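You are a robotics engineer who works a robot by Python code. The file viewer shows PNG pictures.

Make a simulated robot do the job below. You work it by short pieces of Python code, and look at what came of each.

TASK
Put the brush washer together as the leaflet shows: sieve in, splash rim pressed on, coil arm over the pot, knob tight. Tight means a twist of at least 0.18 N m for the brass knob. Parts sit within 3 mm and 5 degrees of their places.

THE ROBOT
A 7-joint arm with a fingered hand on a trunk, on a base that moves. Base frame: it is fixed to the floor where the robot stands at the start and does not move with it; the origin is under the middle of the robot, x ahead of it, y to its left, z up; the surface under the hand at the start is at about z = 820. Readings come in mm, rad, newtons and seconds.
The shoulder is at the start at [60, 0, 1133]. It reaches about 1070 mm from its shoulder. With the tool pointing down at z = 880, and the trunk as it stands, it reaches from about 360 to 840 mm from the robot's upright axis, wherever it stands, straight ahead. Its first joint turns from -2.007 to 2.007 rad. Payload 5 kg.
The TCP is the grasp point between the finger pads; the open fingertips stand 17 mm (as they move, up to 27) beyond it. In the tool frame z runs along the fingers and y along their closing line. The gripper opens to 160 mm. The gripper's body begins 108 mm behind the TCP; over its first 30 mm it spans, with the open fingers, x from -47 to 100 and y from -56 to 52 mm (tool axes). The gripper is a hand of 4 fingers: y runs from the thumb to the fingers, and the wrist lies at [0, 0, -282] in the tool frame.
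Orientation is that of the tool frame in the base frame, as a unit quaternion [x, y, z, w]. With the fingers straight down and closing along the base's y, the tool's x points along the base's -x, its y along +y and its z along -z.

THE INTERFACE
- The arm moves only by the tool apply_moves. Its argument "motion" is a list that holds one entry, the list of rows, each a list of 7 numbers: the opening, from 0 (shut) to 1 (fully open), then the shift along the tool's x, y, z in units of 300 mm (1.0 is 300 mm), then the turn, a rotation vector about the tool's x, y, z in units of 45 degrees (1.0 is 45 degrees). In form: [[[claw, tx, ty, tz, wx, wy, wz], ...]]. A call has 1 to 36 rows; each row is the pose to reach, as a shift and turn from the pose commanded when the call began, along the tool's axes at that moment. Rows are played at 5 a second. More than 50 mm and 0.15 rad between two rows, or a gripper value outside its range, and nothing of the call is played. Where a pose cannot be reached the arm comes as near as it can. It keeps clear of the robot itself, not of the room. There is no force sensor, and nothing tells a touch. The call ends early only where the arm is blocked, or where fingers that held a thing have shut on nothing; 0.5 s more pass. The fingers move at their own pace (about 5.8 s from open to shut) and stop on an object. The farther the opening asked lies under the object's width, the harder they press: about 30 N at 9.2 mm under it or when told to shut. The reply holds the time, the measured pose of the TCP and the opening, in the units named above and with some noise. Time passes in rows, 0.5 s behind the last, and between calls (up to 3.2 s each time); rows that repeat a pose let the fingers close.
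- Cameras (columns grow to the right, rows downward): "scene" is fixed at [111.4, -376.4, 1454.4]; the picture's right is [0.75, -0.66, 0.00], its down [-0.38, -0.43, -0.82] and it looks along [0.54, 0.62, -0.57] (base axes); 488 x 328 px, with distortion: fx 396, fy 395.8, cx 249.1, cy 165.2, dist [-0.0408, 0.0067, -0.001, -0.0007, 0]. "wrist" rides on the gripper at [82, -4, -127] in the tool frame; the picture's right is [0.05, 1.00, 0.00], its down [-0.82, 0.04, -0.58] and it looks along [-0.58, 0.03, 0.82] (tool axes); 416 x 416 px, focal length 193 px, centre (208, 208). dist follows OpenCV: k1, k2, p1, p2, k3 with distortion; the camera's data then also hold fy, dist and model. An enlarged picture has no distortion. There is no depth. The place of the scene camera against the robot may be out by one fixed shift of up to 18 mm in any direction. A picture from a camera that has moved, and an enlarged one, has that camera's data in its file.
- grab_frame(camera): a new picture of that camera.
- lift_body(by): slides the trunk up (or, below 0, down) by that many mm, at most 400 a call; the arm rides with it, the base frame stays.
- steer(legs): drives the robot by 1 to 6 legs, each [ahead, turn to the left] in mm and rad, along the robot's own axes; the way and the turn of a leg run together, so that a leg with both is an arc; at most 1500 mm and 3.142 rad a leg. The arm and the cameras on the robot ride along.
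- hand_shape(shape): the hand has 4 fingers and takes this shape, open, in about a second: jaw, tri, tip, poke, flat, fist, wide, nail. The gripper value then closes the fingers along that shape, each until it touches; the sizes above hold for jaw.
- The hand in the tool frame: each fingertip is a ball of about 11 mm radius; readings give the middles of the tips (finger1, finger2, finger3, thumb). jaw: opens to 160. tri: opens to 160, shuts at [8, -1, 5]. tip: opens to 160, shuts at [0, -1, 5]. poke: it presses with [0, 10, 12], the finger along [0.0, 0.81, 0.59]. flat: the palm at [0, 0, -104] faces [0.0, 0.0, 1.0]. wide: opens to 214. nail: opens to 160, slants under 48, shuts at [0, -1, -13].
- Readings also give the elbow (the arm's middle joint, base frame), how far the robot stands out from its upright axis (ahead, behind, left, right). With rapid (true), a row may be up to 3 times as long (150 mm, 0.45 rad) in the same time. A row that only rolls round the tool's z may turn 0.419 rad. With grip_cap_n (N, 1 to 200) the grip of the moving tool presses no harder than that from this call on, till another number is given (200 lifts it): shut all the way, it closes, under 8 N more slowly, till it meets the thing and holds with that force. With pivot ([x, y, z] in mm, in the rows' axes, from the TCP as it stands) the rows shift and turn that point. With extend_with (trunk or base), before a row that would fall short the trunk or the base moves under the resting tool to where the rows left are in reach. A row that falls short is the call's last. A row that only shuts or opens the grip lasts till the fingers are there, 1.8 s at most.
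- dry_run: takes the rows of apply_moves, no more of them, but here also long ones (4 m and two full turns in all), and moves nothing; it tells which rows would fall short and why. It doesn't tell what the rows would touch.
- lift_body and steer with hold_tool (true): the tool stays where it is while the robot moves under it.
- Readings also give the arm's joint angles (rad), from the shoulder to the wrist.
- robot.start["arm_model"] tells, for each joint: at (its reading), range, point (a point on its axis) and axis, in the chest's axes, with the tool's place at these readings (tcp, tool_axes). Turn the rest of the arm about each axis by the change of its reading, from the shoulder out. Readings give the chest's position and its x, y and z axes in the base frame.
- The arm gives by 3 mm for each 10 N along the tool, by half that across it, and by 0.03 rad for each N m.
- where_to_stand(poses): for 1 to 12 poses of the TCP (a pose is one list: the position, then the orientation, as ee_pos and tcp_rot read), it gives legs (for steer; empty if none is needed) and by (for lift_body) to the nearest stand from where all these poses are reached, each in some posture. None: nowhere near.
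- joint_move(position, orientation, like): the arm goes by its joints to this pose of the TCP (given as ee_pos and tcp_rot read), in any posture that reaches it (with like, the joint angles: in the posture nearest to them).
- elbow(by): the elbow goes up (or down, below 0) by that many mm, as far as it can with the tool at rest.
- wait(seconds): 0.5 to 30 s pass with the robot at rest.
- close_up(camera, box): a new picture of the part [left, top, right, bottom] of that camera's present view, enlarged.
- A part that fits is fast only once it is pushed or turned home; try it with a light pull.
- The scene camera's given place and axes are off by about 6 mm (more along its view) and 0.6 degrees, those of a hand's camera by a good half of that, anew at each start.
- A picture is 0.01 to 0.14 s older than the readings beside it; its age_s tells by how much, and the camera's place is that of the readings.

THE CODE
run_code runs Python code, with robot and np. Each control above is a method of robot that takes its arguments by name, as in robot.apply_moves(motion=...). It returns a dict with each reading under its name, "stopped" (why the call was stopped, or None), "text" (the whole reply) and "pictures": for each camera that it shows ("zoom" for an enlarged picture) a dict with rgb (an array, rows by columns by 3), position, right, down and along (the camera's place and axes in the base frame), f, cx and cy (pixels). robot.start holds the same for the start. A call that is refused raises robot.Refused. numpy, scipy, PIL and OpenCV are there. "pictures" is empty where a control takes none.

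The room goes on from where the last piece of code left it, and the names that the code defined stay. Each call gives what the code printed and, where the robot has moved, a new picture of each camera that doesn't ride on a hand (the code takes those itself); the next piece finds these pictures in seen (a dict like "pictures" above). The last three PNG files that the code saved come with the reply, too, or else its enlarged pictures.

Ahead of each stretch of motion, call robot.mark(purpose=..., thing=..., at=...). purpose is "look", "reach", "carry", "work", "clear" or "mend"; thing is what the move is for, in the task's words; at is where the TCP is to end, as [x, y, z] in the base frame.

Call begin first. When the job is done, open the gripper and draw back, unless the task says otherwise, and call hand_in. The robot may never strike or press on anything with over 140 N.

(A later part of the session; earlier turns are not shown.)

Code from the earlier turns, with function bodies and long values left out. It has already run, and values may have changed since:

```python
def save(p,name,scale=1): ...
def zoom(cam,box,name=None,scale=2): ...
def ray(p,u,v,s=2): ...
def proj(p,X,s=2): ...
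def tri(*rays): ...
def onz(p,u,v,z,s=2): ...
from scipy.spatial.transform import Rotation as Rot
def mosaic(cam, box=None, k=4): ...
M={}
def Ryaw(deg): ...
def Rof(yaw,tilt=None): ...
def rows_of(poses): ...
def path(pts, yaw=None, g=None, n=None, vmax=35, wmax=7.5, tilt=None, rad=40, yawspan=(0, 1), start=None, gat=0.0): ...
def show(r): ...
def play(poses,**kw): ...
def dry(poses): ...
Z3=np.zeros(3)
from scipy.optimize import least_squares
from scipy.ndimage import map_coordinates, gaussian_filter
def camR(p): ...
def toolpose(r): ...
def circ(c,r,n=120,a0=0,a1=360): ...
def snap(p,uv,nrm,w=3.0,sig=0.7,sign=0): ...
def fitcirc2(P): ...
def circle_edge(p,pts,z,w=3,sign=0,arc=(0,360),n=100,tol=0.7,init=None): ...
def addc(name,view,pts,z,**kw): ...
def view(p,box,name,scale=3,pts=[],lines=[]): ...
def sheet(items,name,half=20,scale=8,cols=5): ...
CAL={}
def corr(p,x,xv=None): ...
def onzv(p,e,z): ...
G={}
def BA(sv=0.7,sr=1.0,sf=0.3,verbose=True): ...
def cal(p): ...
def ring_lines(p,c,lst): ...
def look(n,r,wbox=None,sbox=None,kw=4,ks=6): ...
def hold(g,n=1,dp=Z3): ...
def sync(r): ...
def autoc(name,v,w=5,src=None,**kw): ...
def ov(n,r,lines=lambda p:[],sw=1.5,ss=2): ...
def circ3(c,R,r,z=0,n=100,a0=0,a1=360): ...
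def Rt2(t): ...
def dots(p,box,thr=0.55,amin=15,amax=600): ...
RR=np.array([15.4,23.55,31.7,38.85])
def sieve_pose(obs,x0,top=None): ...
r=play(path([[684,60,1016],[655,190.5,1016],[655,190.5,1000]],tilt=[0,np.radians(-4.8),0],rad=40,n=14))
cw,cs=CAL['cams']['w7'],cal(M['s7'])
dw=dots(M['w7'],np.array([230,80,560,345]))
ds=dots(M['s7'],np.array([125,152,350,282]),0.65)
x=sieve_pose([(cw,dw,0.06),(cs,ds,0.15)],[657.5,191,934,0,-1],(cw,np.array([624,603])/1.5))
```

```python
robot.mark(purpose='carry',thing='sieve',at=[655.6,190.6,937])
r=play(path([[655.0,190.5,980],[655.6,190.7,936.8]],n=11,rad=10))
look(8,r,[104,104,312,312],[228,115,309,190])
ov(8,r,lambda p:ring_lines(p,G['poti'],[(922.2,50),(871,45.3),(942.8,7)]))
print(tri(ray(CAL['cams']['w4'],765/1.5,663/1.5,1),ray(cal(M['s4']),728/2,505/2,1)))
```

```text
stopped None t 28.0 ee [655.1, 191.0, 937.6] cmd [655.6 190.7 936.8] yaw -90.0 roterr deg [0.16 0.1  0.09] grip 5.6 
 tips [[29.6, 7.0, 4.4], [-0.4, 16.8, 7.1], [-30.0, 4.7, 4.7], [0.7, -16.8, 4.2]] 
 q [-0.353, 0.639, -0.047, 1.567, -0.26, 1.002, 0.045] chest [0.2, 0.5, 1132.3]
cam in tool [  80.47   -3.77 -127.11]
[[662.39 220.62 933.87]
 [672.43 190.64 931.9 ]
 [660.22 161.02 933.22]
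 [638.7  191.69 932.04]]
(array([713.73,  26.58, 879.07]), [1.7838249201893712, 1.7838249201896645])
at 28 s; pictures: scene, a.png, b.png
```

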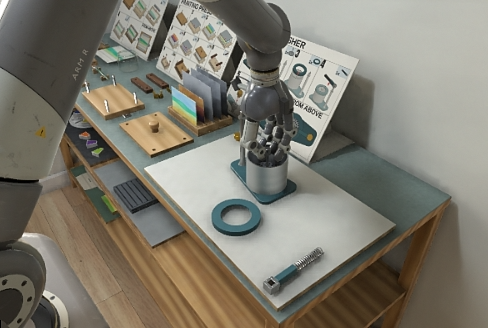

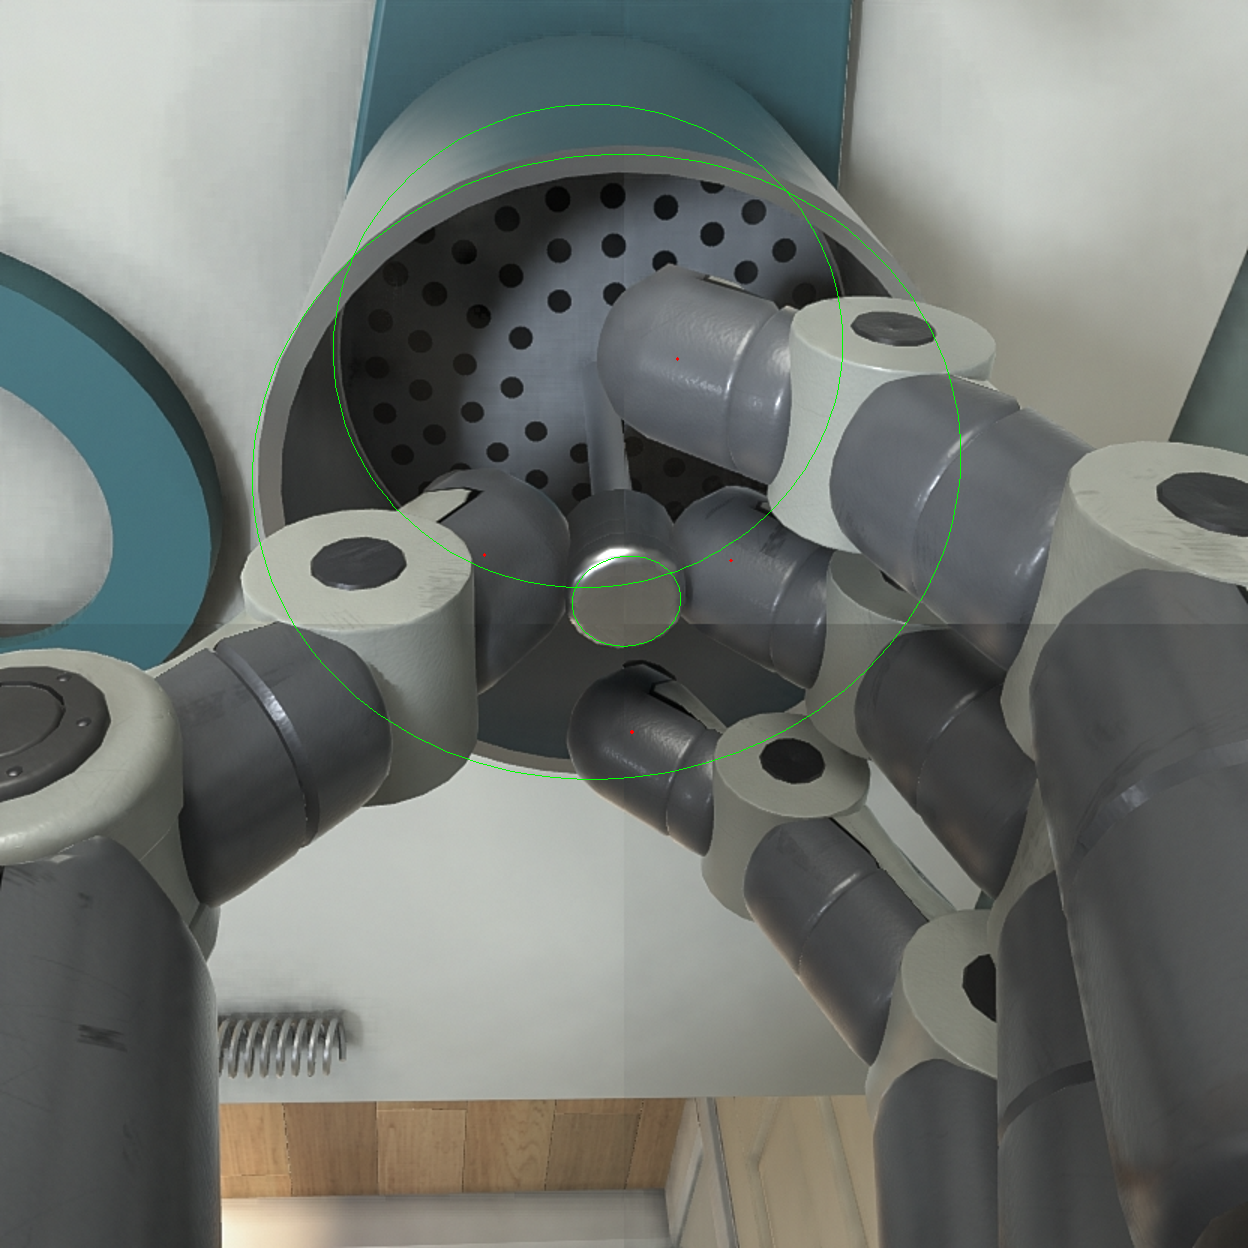

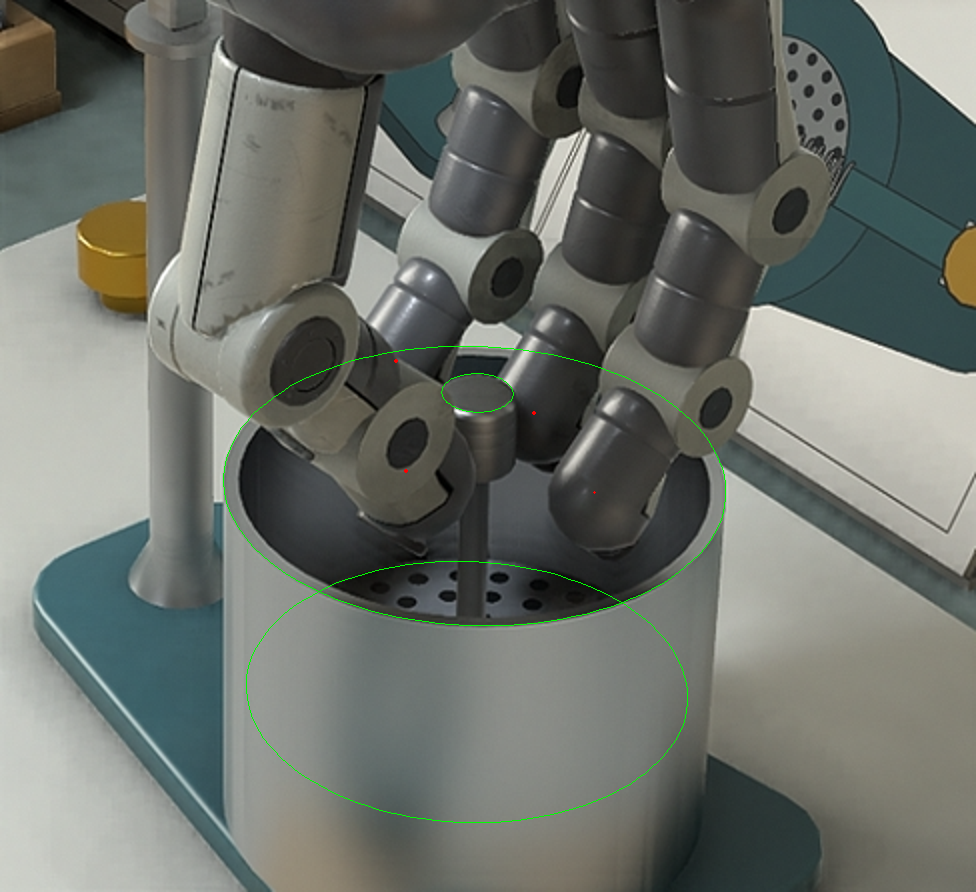

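```python
robot.mark(purpose='clear',thing='sieve',at=[655.6,190.7,985])
r=play(hold(27,1)+path([[655.6,190.7,965]],g=32,n=3))
robot.mark(purpose='reach',thing='splash rim',at=[522.4,147.6,850])
r=play(path([[650,189,988],[522.4,147.6,988],[522.4,147.6,876]],yaw=-5,tilt=Z3,g=128,n=22,rad=35,yawspan=(0.1,0.75)))
look(9,r,[0,104,416,312],[195,130,296,246])
ov(9,r,lambda p:ring_lines(p,G['ringo'],[(845.1,55.1),(831.6,55.1)])+ring_lines(p,G['poti'],[(871,45.3),(942.8,7)]),sw=1)
```

```text
stopped None t 30.0 ee [657.1, 190.5, 966.4] cmd [655.6 190.7 965. ] yaw -90.0 roterr deg [ 0.16 -0.06  0.09] grip 31.8 
 tips [[30.5, 25.4, 6.9], [-0.4, 26.9, 7.1], [-29.9, 25.9, 6.1], [-0.2, -29.6, 4.2]] 
 q [-0.354, 0.604, -0.049, 1.543, -0.281, 1.07, 0.021] chest [0.2, 0.5, 1132.2]
stopped None t 35.6 ee [521.6, 147.7, 876.7] cmd [522.4 147.6 876. ] yaw -5.0 roterr deg [ 0.13  0.34 -0.16] grip 127.0 
 tips [[29.0, 74.2, 6.0], [0.1, 74.1, 7.4], [-29.7, 74.1, 7.0], [-0.4, -77.6, 4.2]] 
 q [-0.117, 0.513, 0.225, 2.005, -0.372, 0.75, -1.218] chest [0.2, 0.4, 1132.2]
cam in tool [  82.04   -5.01 -128.11]
[[499.35 224.22 871.  ]
 [528.12 221.53 869.43]
 [557.8  218.85 869.65]
 [515.    70.39 872.36]]
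at 36 s; pictures: scene, a.png, b.png
```

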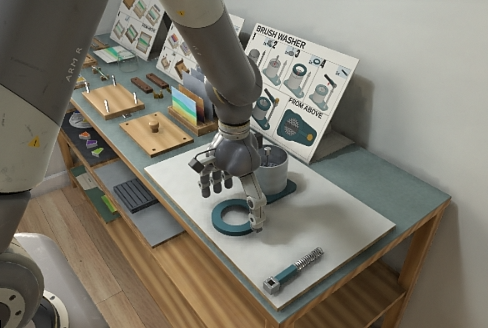

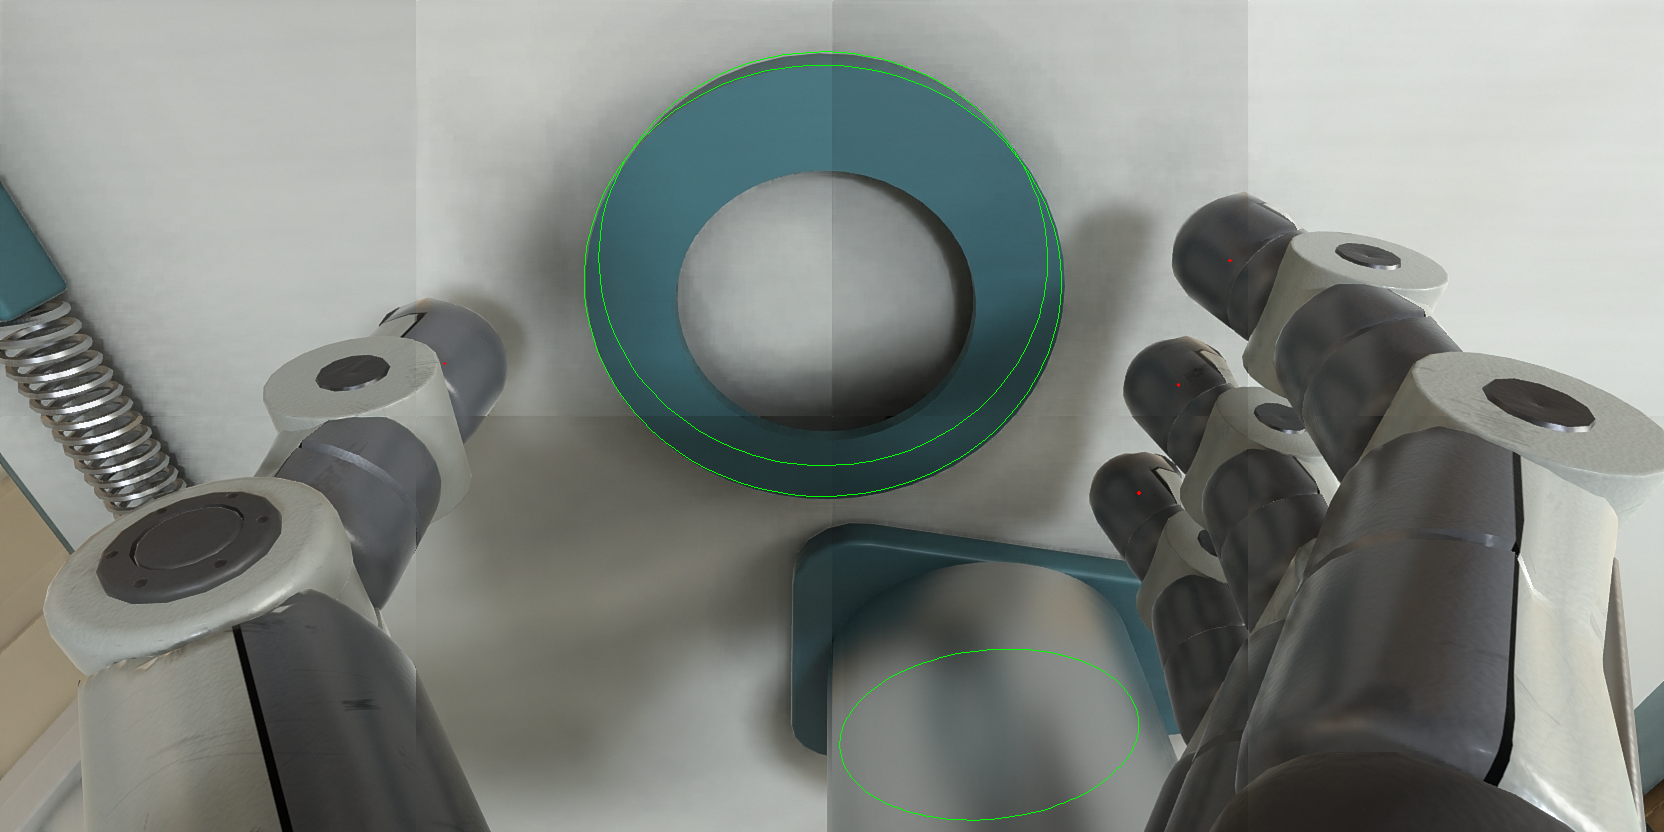

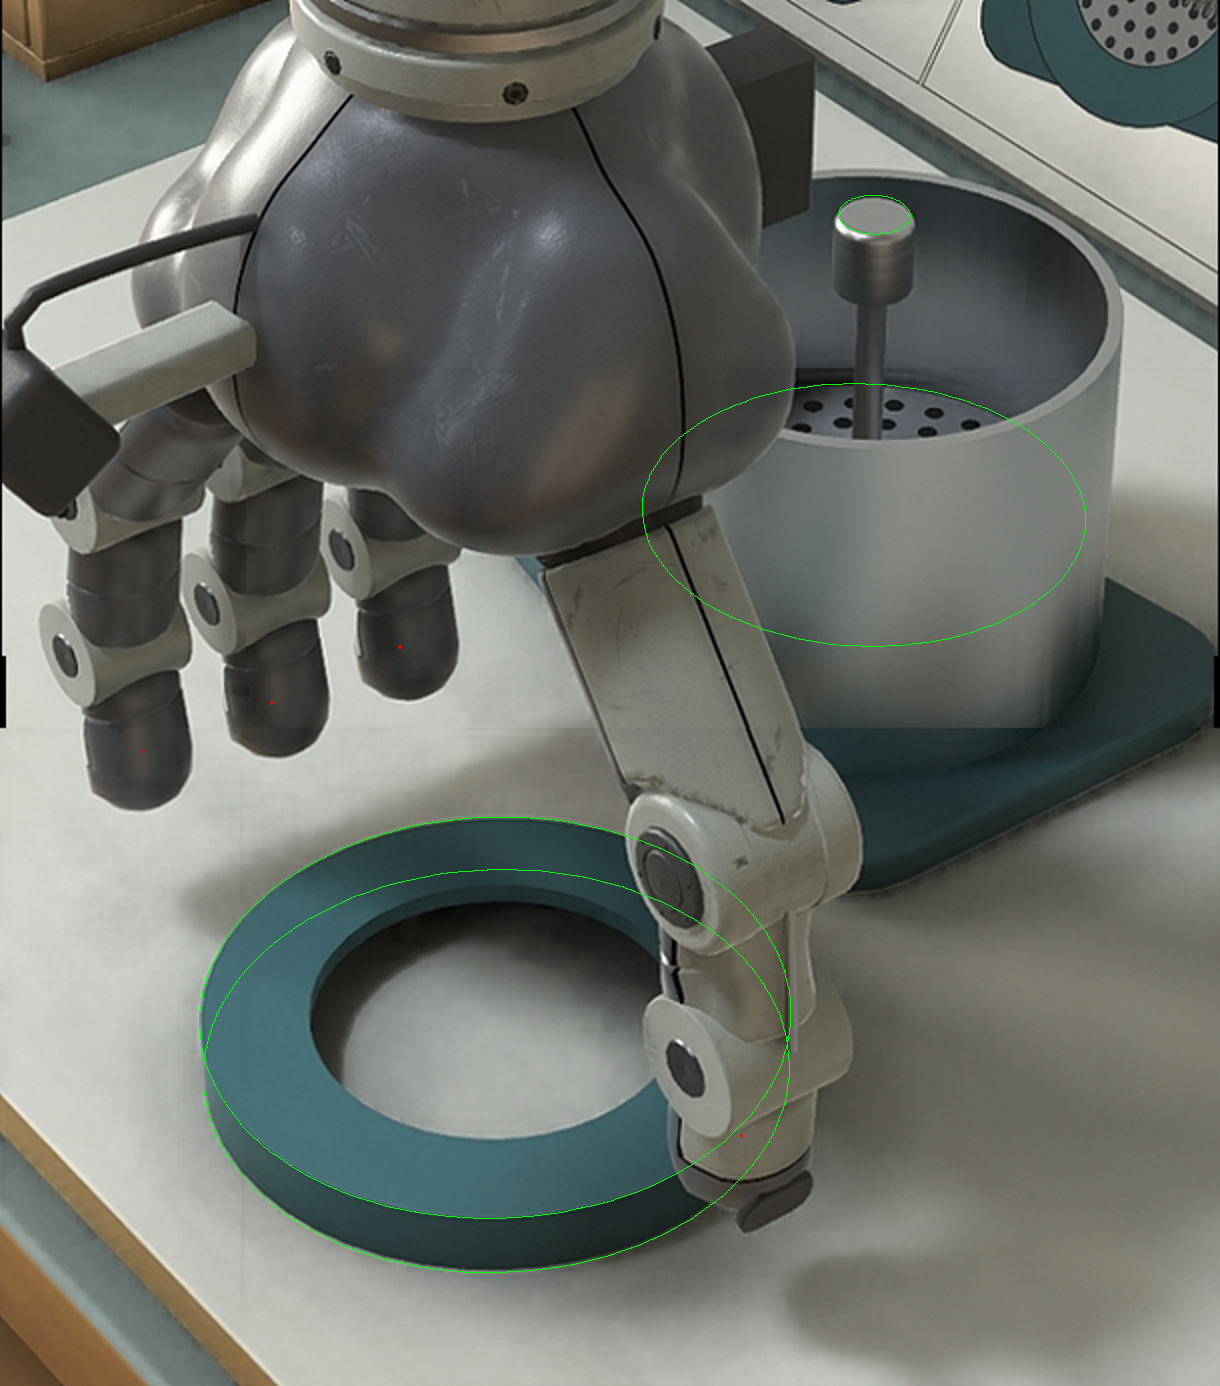

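```python
autoc('ringo','w9',3,arc=(-130,130)); autoc('ringi','w9',3,arc=(80,280),n=60)
robot.mark(purpose='reach',thing='splash rim',at=[522.6,147.6,848.8])
r=play(path([[522.6,147.6,848.6]],g=120,n=5)+[(np.array([522.6,147.6,848.6]),-5,0,Z3)]*2,grip_cap_n=14)
look(10,r,[0,104,416,312],[195,165,276,246])
ov(10,r,lambda p:ring_lines(p,G['ringo'],[(845.1,55.1),(831.6,55.1)]),sw=1)
```

```text
ringo w9 100 [522.9 147. ] 55.38
ringi w9 54 [522.83 147.02] 35.15
stopped None t 39.2 ee [521.8, 146.9, 850.7] cmd [522.6 147.6 848.6] yaw -5.0 roterr deg [ 0.58  0.2  -0.39] grip 92.0 
 tips [[30.6, 52.2, 6.0], [0.8, 60.4, 6.1], [-30.3, 53.4, 5.9], [-0.5, -63.6, 4.0]] 
 q [-0.119, 0.567, 0.216, 2.009, -0.367, 0.677, -1.189] chest [-0.0, 0.4, 1132.2]
cam in tool [  82.     -3.23 -125.67]
[[496.22 201.8  845.35]
 [526.65 207.17 845.2 ]
 [556.96 197.28 845.19]
 [516.31  83.58 846.07]]
at 39 s; pictures: scene, a.png, b.png
```

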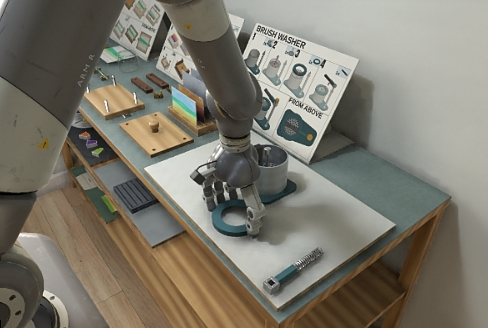

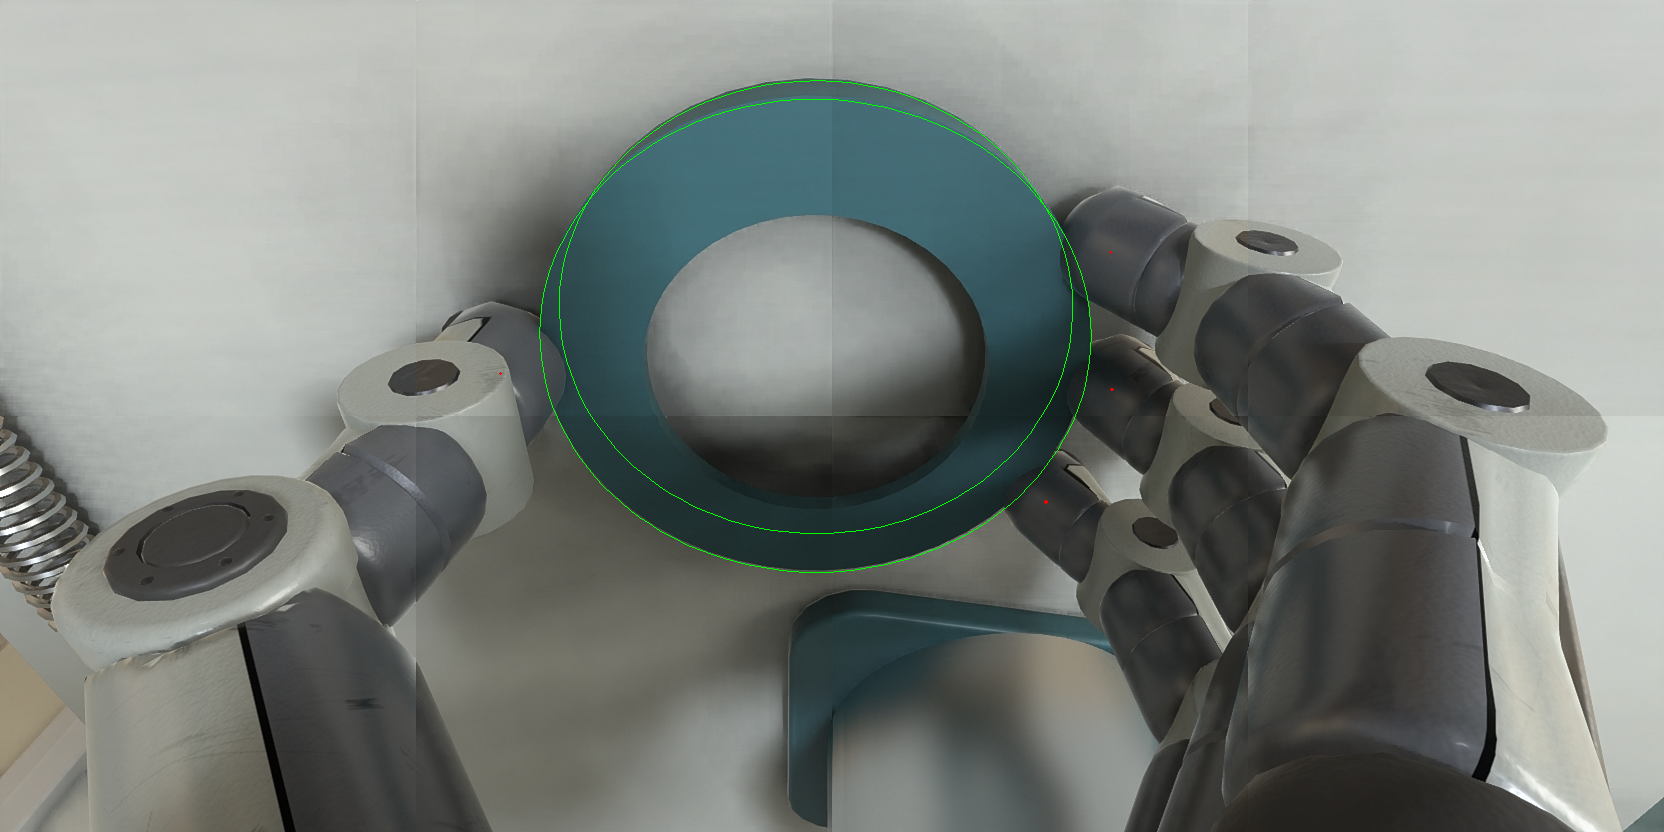

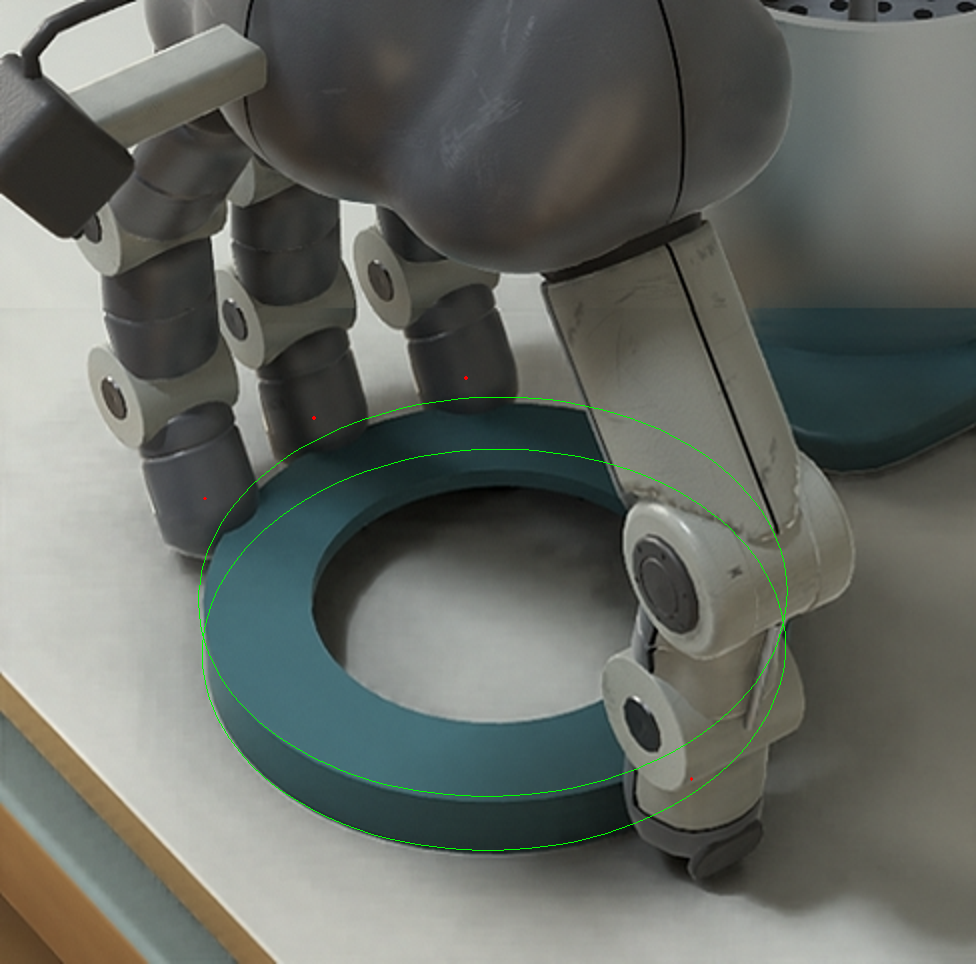

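```python
robot.mark(purpose='carry',thing='splash rim',at=[658,191,932])
r=play(path([[522.6,147.6,866]],n=4))
look(11,r,[104,104,312,312],[195,165,276,246])
ov(11,r,lambda p:ring_lines(p,G['ringo'],[(845.1+16,55.1),(831.6+16,55.1)]),sw=1.5)
```

```text
stopped None t 40.3 ee [520.7, 146.4, 865.9] cmd [522.6 147.6 866. ] yaw -5.0 roterr deg [ 0.12  0.22 -0.16] grip 91.8 
 tips [[30.6, 52.2, 6.0], [0.8, 60.4, 6.1], [-30.3, 53.4, 5.9], [-0.5, -63.6, 4.0]] 
 q [-0.119, 0.532, 0.222, 2.009, -0.374, 0.723, -1.204] chest [0.1, 0.4, 1132.2]
cam in tool [  81.26   -4.14 -128.88]
[[494.89 201.15 860.12]
 [525.31 206.64 859.91]
 [555.66 196.87 859.97]
 [515.46  83.02 861.78]]
at 40 s; pictures: scene, a.png, b.png
```

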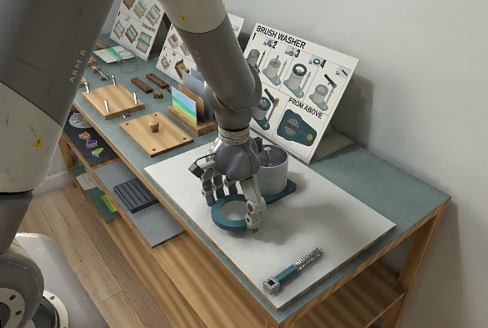

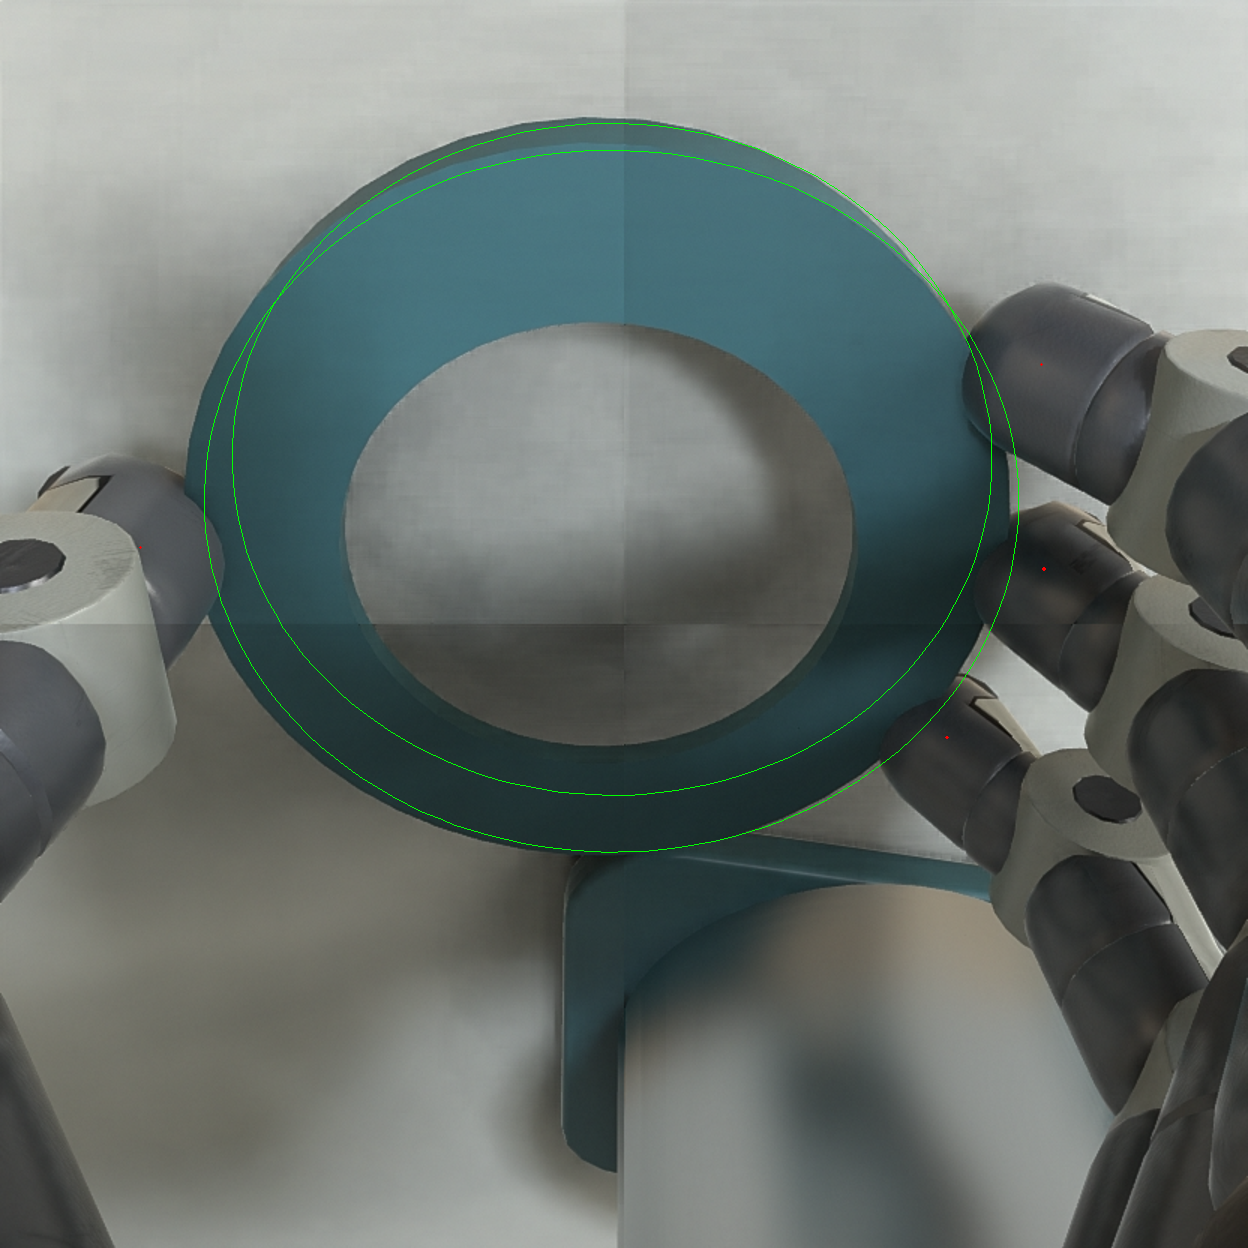

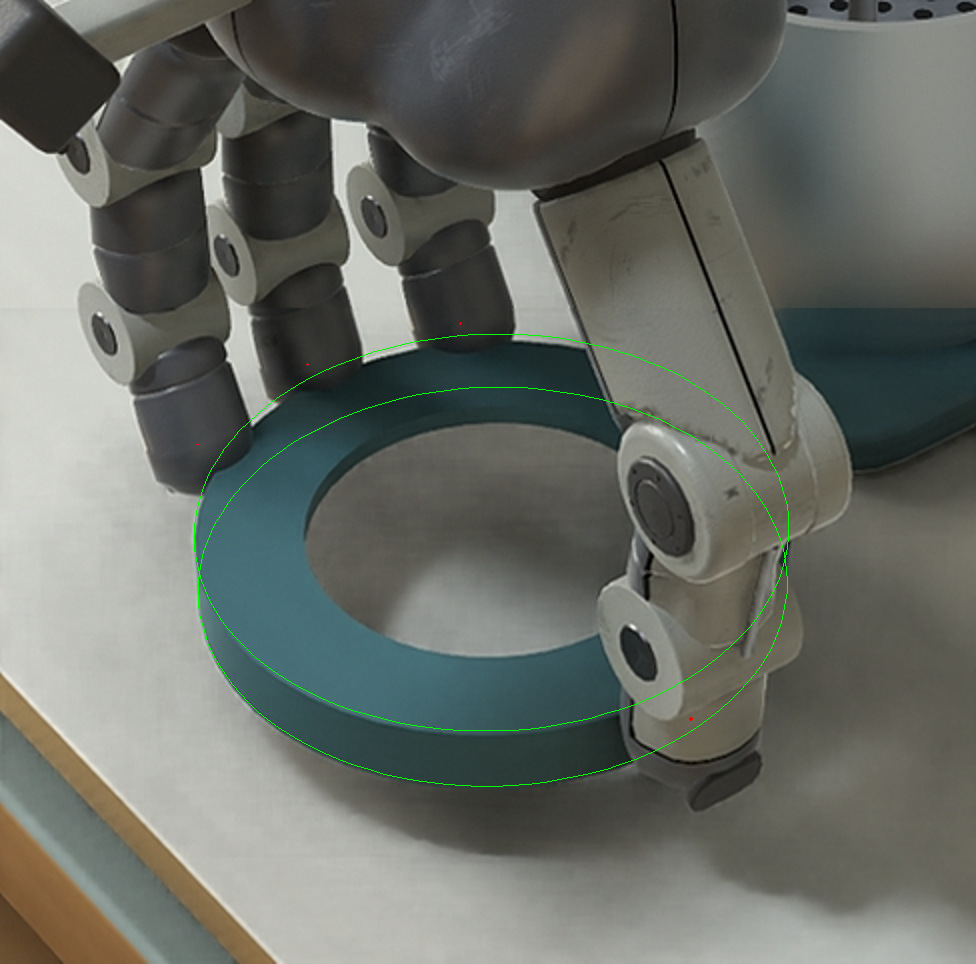

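```python
r=play(path([[522.6,147.6,984],[659.1,191.5,984],[659.1,191.5,947]],yaw=-75,n=18,rad=35,yawspan=(0.2,0.8)))
look(12,r,[104,104,312,312],[228,115,309,190])
ov(12,r,lambda p:ring_lines(p,G['poti'],[(941.5,55.1),(941.5,35),(842,50)]),sw=1.5)
```

```text
Traceback (most recent call last):
  File "code28", line 1, in <module>
    r=play(path([[522.6,147.6,984],[659.1,191.5,984],[659.1,191.5,947]],yaw=-75,n=18,rad=35,yawspan=(0.2,0.8)))
  File "code7", line 46, in play
    r=robot.apply_moves(motion=[rows_of(poses)],**kw)
Refused: row 7 steps farther than a row can; nothing moved
at 40 s; pictures: scene
```

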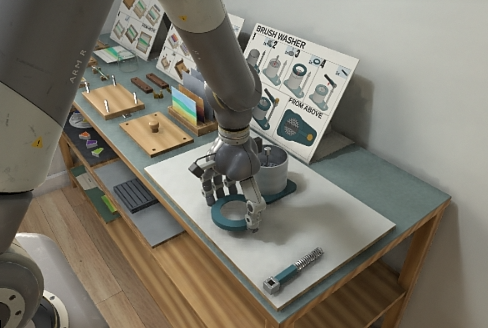

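```python
r=play(path([[522.6,147.6,984],[659.1,191.5,984],[659.1,191.5,947]],yaw=-75,n=20,rad=35,yawspan=(0.15,0.8)))
look(12,r,[104,104,312,312],[228,115,309,190])
ov(12,r,lambda p:ring_lines(p,G['poti'],[(941.5,55.1),(941.5,35),(842,50)]),sw=1.5)
```

```text
stopped None t 44.5 ee [658.8, 191.3, 949.7] cmd [659.1 191.5 947. ] yaw -75.0 roterr deg [ 0.14  0.18 -0.05] grip 91.8 
 tips [[30.6, 52.2, 6.0], [-0.1, 59.8, 6.2], [-30.3, 53.4, 5.9], [-0.5, -63.6, 4.0]] 
 q [-0.298, 0.688, 0.014, 1.447, -0.332, 1.185, -0.274] chest [0.1, 0.5, 1132.2]
cam in tool [  82.9    -3.84 -125.43]
[[701.32 234.35 943.67]
 [716.58 206.65 943.35]
 [718.19 175.82 943.57]
 [597.47 174.42 945.85]]
at 44 s; pictures: scene, a.png, b.png
```

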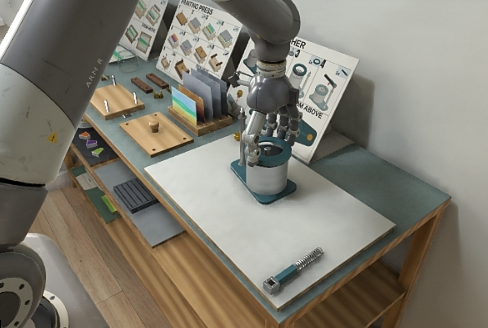

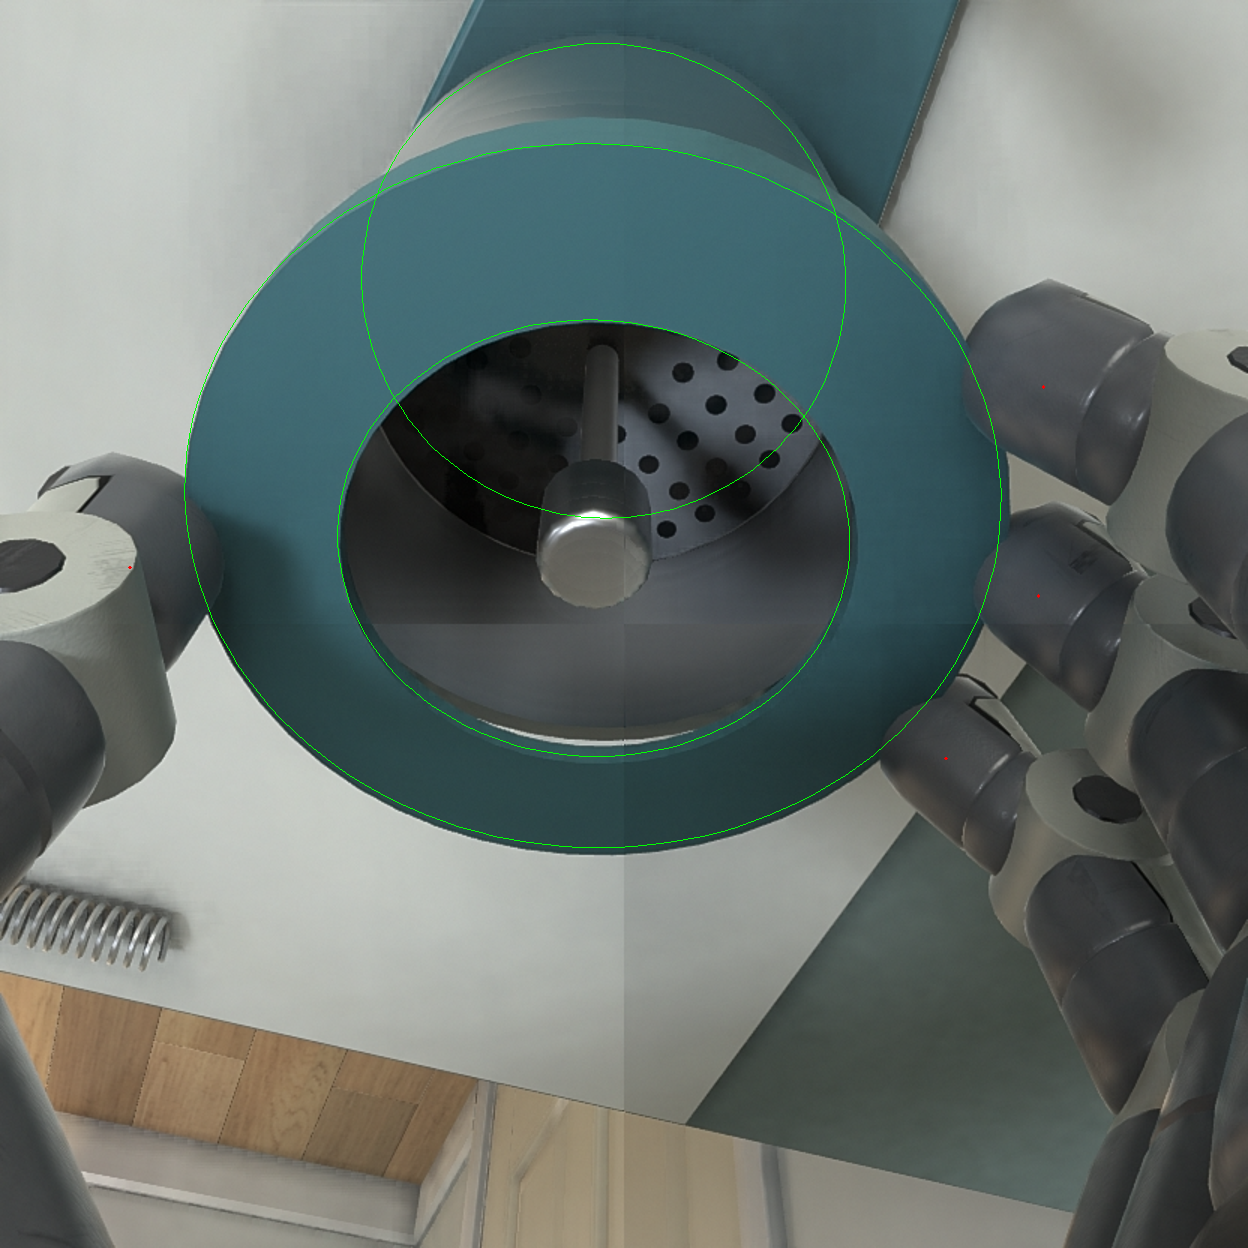

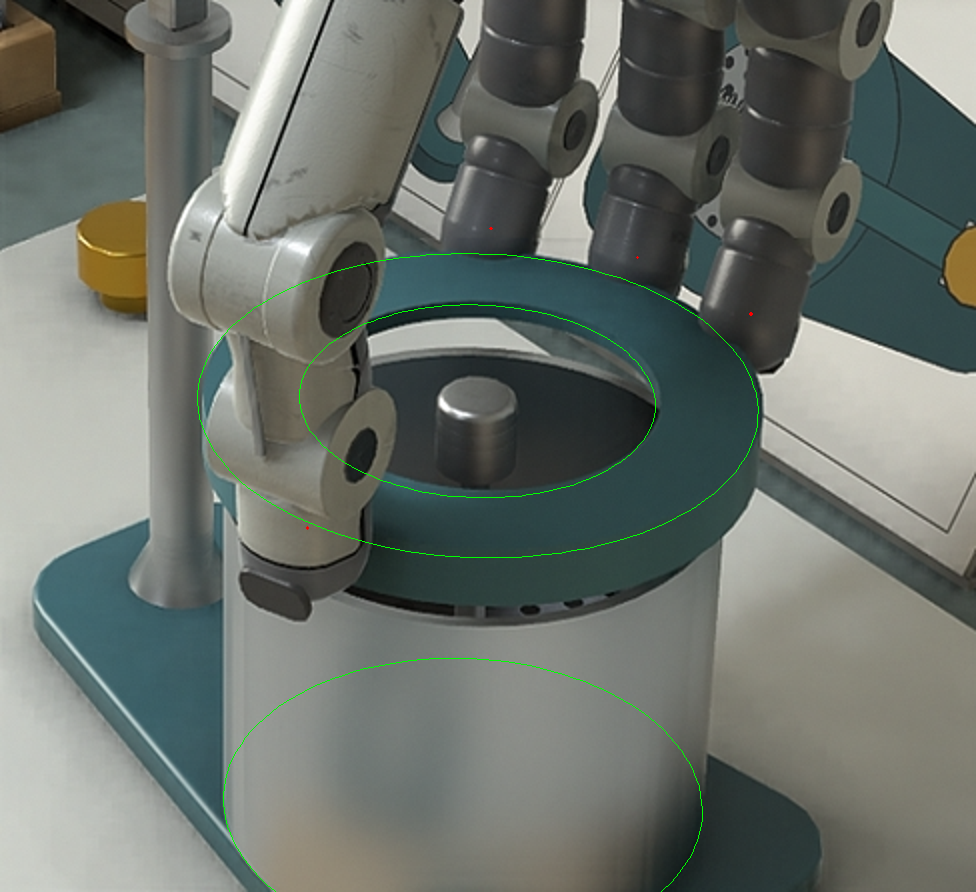

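```python
def seg(a,b,n=20,t0=0.1,t1=0.9): return np.asarray(a)+np.linspace(t0,t1,n)[:,None]*(np.asarray(b)-np.asarray(a))
def shifted(p,d,w=None):
    q=dict(p); q['position']=p['position']+d
    if w is not None:
        R=Rot.from_rotvec(np.asarray(w)/1000).as_matrix()
        for a in('right','down','along'): q[a]=R@p[a]
    return q
def prep(k):
    M[k].setdefault('_g',gaussian_filter(np.asarray(M[k]['rgb'],float),(0.7,0.7,0))); return cal(M[k])
def snap(p,uv,nrm,w=3.0,sig=0.7,sign=0):
    if '_g' not in p: p['_g']=gaussian_filter(np.asarray(p['rgb'],float),(sig,sig,0))
    im=p['_g']; ts=np.arange(-w,w+1e-6,0.125); pts=uv[:,None]+ts[None,:,None]*nrm[:,None]
    v=np.stack([map_coordinates(im[...,c],[pts[...,1]-.5,pts[...,0]-.5],order=1,mode='nearest') for c in range(3)],-1)
    d=np.gradient(gaussian_filter(v,(0,3,0),mode='nearest'),axis=1); g=np.linalg.norm(d,axis=2) if sign==0 else sign*d.sum(2)
    i=g.argmax(1); a=np.arange(len(i)); return pts[a,i],np.where((i>1)&(i<len(ts)-2),g[a,i]*8,0)
def fit_model(fn,x0,sig,ws=(6,4,2.5,2),minst=2.5):
    x0=np.array(x0,float); x=x0.copy(); sig=np.array(sig,float)
    for w in ws:
        obs=[]
        for k,p,P in fn(x):
            uv=proj(p,P,1); t=np.gradient(uv,axis=0); n=np.c_[t[:,1],-t[:,0]]; n/=np.linalg.norm(n,axis=1)[:,None]
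            e,st=snap(p,uv,n,w); h,wd=p['rgb'].shape[:2]
            obs.append((e,n,(st>minst)&(uv[:,0]>3)&(uv[:,1]>3)&(uv[:,0]<wd-3)&(uv[:,1]<h-3)))
        def f(x,rep=False):
            L=[(((proj(p,P,1)-e)*n).sum(1))[ok]/0.6 for (k,p,P),(e,n,ok) in zip(fn(x),obs)]
            return L if rep else np.concatenate(L+[np.tile((x-x0)/sig/3,36)])
        s=least_squares(f,x,loss='cauchy',f_scale=1.5); x=s.x
    sd=2*np.sqrt(np.diag(np.linalg.pinv(s.jac.T@s.jac)))
    print('x',x,'\nsd',sd,'\n',[(len(l),round(float(np.median(l)*.6),1)) for l in f(x,True) if len(l)]); return x
def draw_model(fn,x,spec):
    cur=fn(x)
    for k,name,box,sc in spec:
        if box is None: box=(0,0,*M[k]['rgb'].shape[1::-1])
        view(M[k],box,name,sc,lines=[proj(p,P,1) for kk,p,P in cur if kk==k])
pw,psn=prep('w12'),prep('s12'); I3=np.eye(3); pc=G['poti'][:3]
def fn(x):
    c=pc+x[:3]; R=Rt2(x[3:5]); w=shifted(pw,x[5:8],x[8:11])
    return [('w12',w,circ3(c,R,55.1,0,40,70,180)),('w12',w,circ3(c,R,55.1,0,40,210,325)),('w12',w,circ3(c,R,35,0,50,30,180)),
    ('w12',w,circ3(pc,I3,50.07,0,20,265,302)),('w12',w,circ3(pc,I3,50.07,-80.3,20,70,140)),
    ('w12',w,seg(G['b_fr'],G['b_fl'],20,0.02,0.3)),('w12',w,seg(G['b_fr'],G['b_nr'],20,0.02,0.7)),
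    ('s12',psn,circ3(c,R,55.1,0,40,215,340)),('s12',psn,circ3(c,R,55.1,0,15,70,85)),('s12',psn,circ3(c,R,35,0,40,200,310)),('s12',psn,circ3(c,R,55.1,-14,40,215,300)),('s12',psn,circ3(c,R,35,x[11],30,10,80))]
x=fit_model(fn,[0.5,0,20,0,1,0,0,0,0,0,0,-4],[5,5,5,3,3,1.5,1.5,1.5,1.5,1.5,1.5,1])
draw_model(fn,x,[('w12','a.png',None,1.5),('s12','b.png',None,2)])
```

```text
x [ 0.22 -1.04 21.5  -0.04  0.65 -0.31 -2.05  0.39  2.56  0.14 -0.66 -4.43] 
sd [0.15 0.08 0.12 0.13 0.13 0.25 0.16 0.16 0.66 0.97 1.   0.21] 
 [(40, -0.0), (40, -0.1), (50, -0.1), (20, -0.1), (20, 0.2), (20, 0.1), (19, -0.4), (23, -0.2), (9, 0.5), (40, 0.1), (40, -1.2), (30, -0.0)]
at 44 s; pictures: a.png, b.png
```

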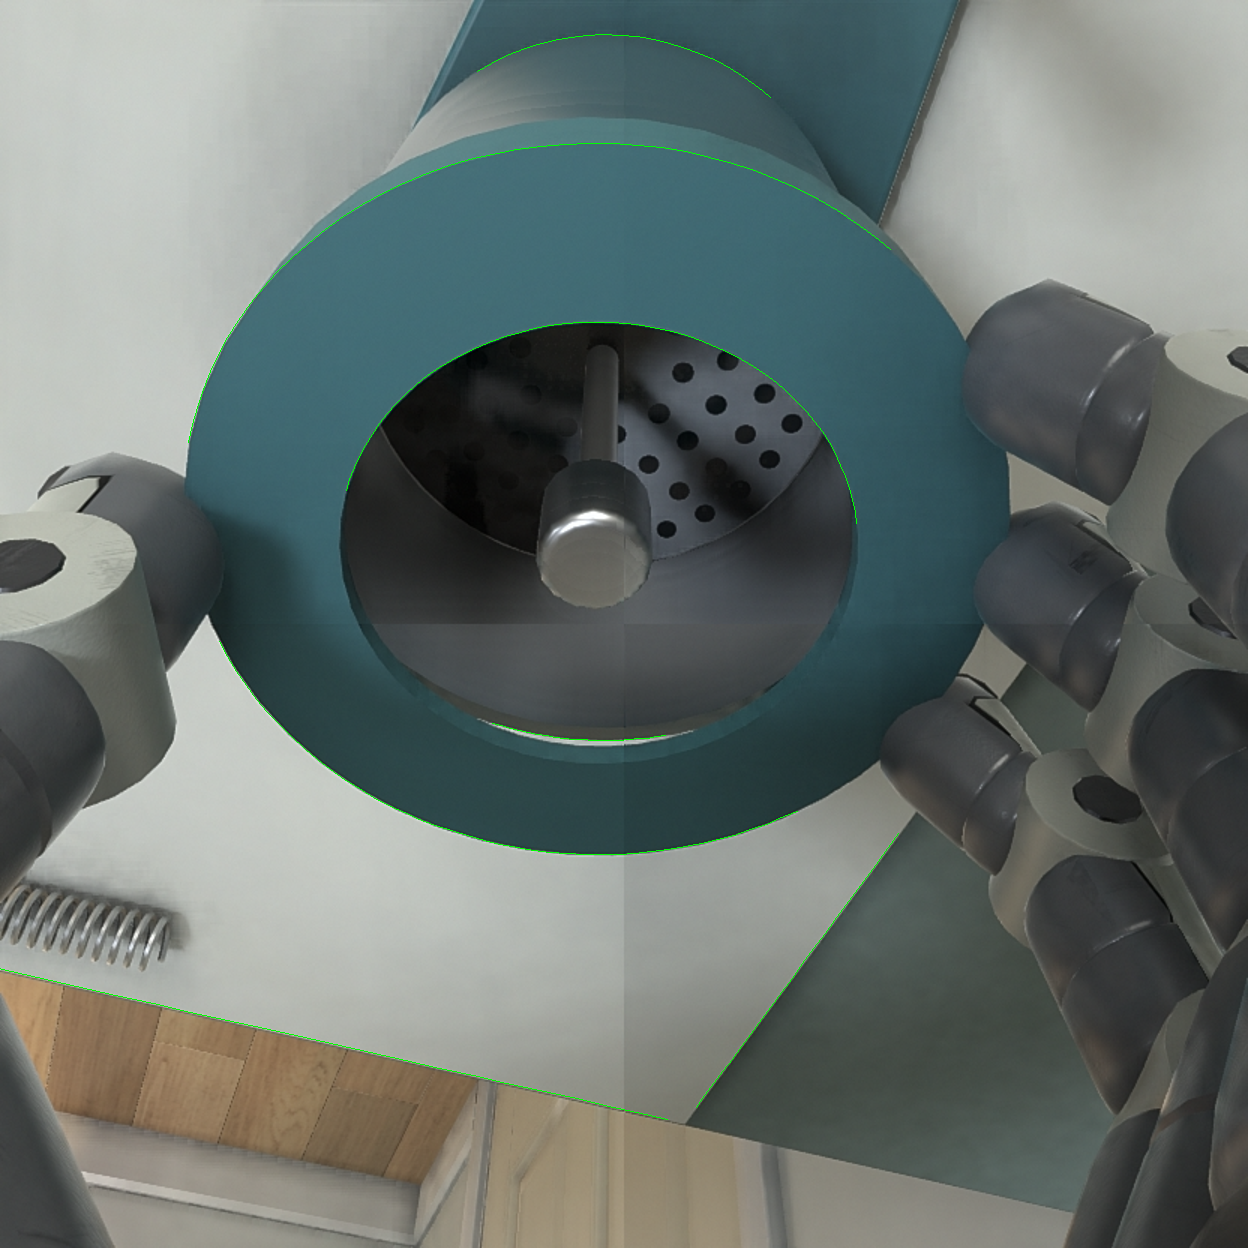

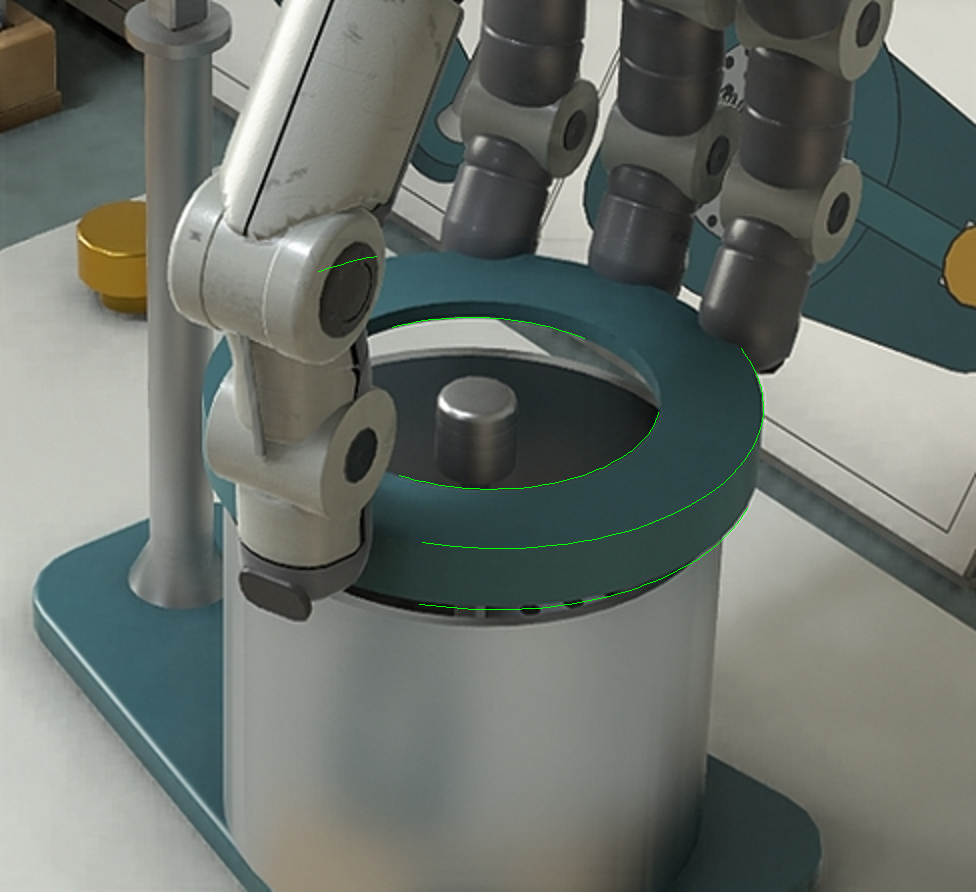

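```python
robot.mark(purpose='work',thing='splash rim',at=[658.9,192.5,929])
r=play(path([[658.9,192.5,943],[658.9,192.5,929]],tilt=[0,np.radians(-0.6),0],n=7,rad=2,yawspan=(0,0.4)))
look(13,r,[104,104,312,312],[228,115,309,190])
def ringfit(n,z0,draw=True):
    kw,ks='w%d'%n,'s%d'%n; pw,psn=prep(kw),prep(ks)
    def fn(x):
        c=pc+x[:3]; R=Rt2(x[3:5]); w=shifted(pw,x[5:8],x[8:11])
        return [(kw,w,circ3(c,R,55.1,0,40,70,170)),(kw,w,circ3(c,R,55.1,0,40,230,315)),(kw,w,circ3(c,R,35,0,50,60,170)),
        (kw,w,circ3(pc,I3,50.07,-80.3,20,70,140)),
        (kw,w,seg(G['b_fr'],G['b_fl'],20,0.02,0.2)),(kw,w,seg(G['b_fr'],G['b_nr'],20,0.02,0.6)),
        (ks,psn,circ3(c,R,55.1,0,40,215,330)),(ks,psn,circ3(c,R,35,0,40,220,310)),(ks,psn,circ3(c,R,55.1,-13.2,40,215,300)),(ks,psn,circ3(c,R,35,-4.2,30,10,80))]
    x=fit_model(fn,[0,0,z0,0,0,0,0,0,0,0,0],[2,2,5,3,3,1.5,1.5,1.5,1.5,1.5,1.5],ws=(9,6,4,2.5,2))
    if draw: draw_model(fn,x,[(kw,'a.png',None,1.3),(ks,'b.png',None,2)])
    return x
ringfit(13,6)
```

```text
stopped None t 46.1 ee [659.3, 192.5, 930.3] cmd [658.9 192.5 929. ] yaw -75.0 roterr deg [ 0.08 -0.04  0.21] grip 91.5 
 tips [[30.6, 52.2, 6.0], [-0.1, 59.8, 6.2], [-30.3, 53.4, 5.9], [-0.5, -63.6, 4.0]] 
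 q [-0.3, 0.702, 0.016, 1.471, -0.316, 1.122, -0.251] chest [-0.1, 0.6, 1132.3]
cam in tool [  82.73   -4.72 -129.29]
x [-0.08  0.11  4.3   0.24  0.11  0.19 -2.02 -1.3   3.13  0.68 -1.32] 
sd [0.18 0.15 0.16 0.11 0.12 0.27 0.24 0.35 1.06 1.05 0.96] 
 [(40, -0.1), (40, -0.1), (50, -0.0), (20, 0.3), (20, 0.1), (20, -0.2), (37, -0.0), (40, 0.1), (40, -0.3), (27, -0.2)]
at 46 s; pictures: scene, a.png, b.png
```

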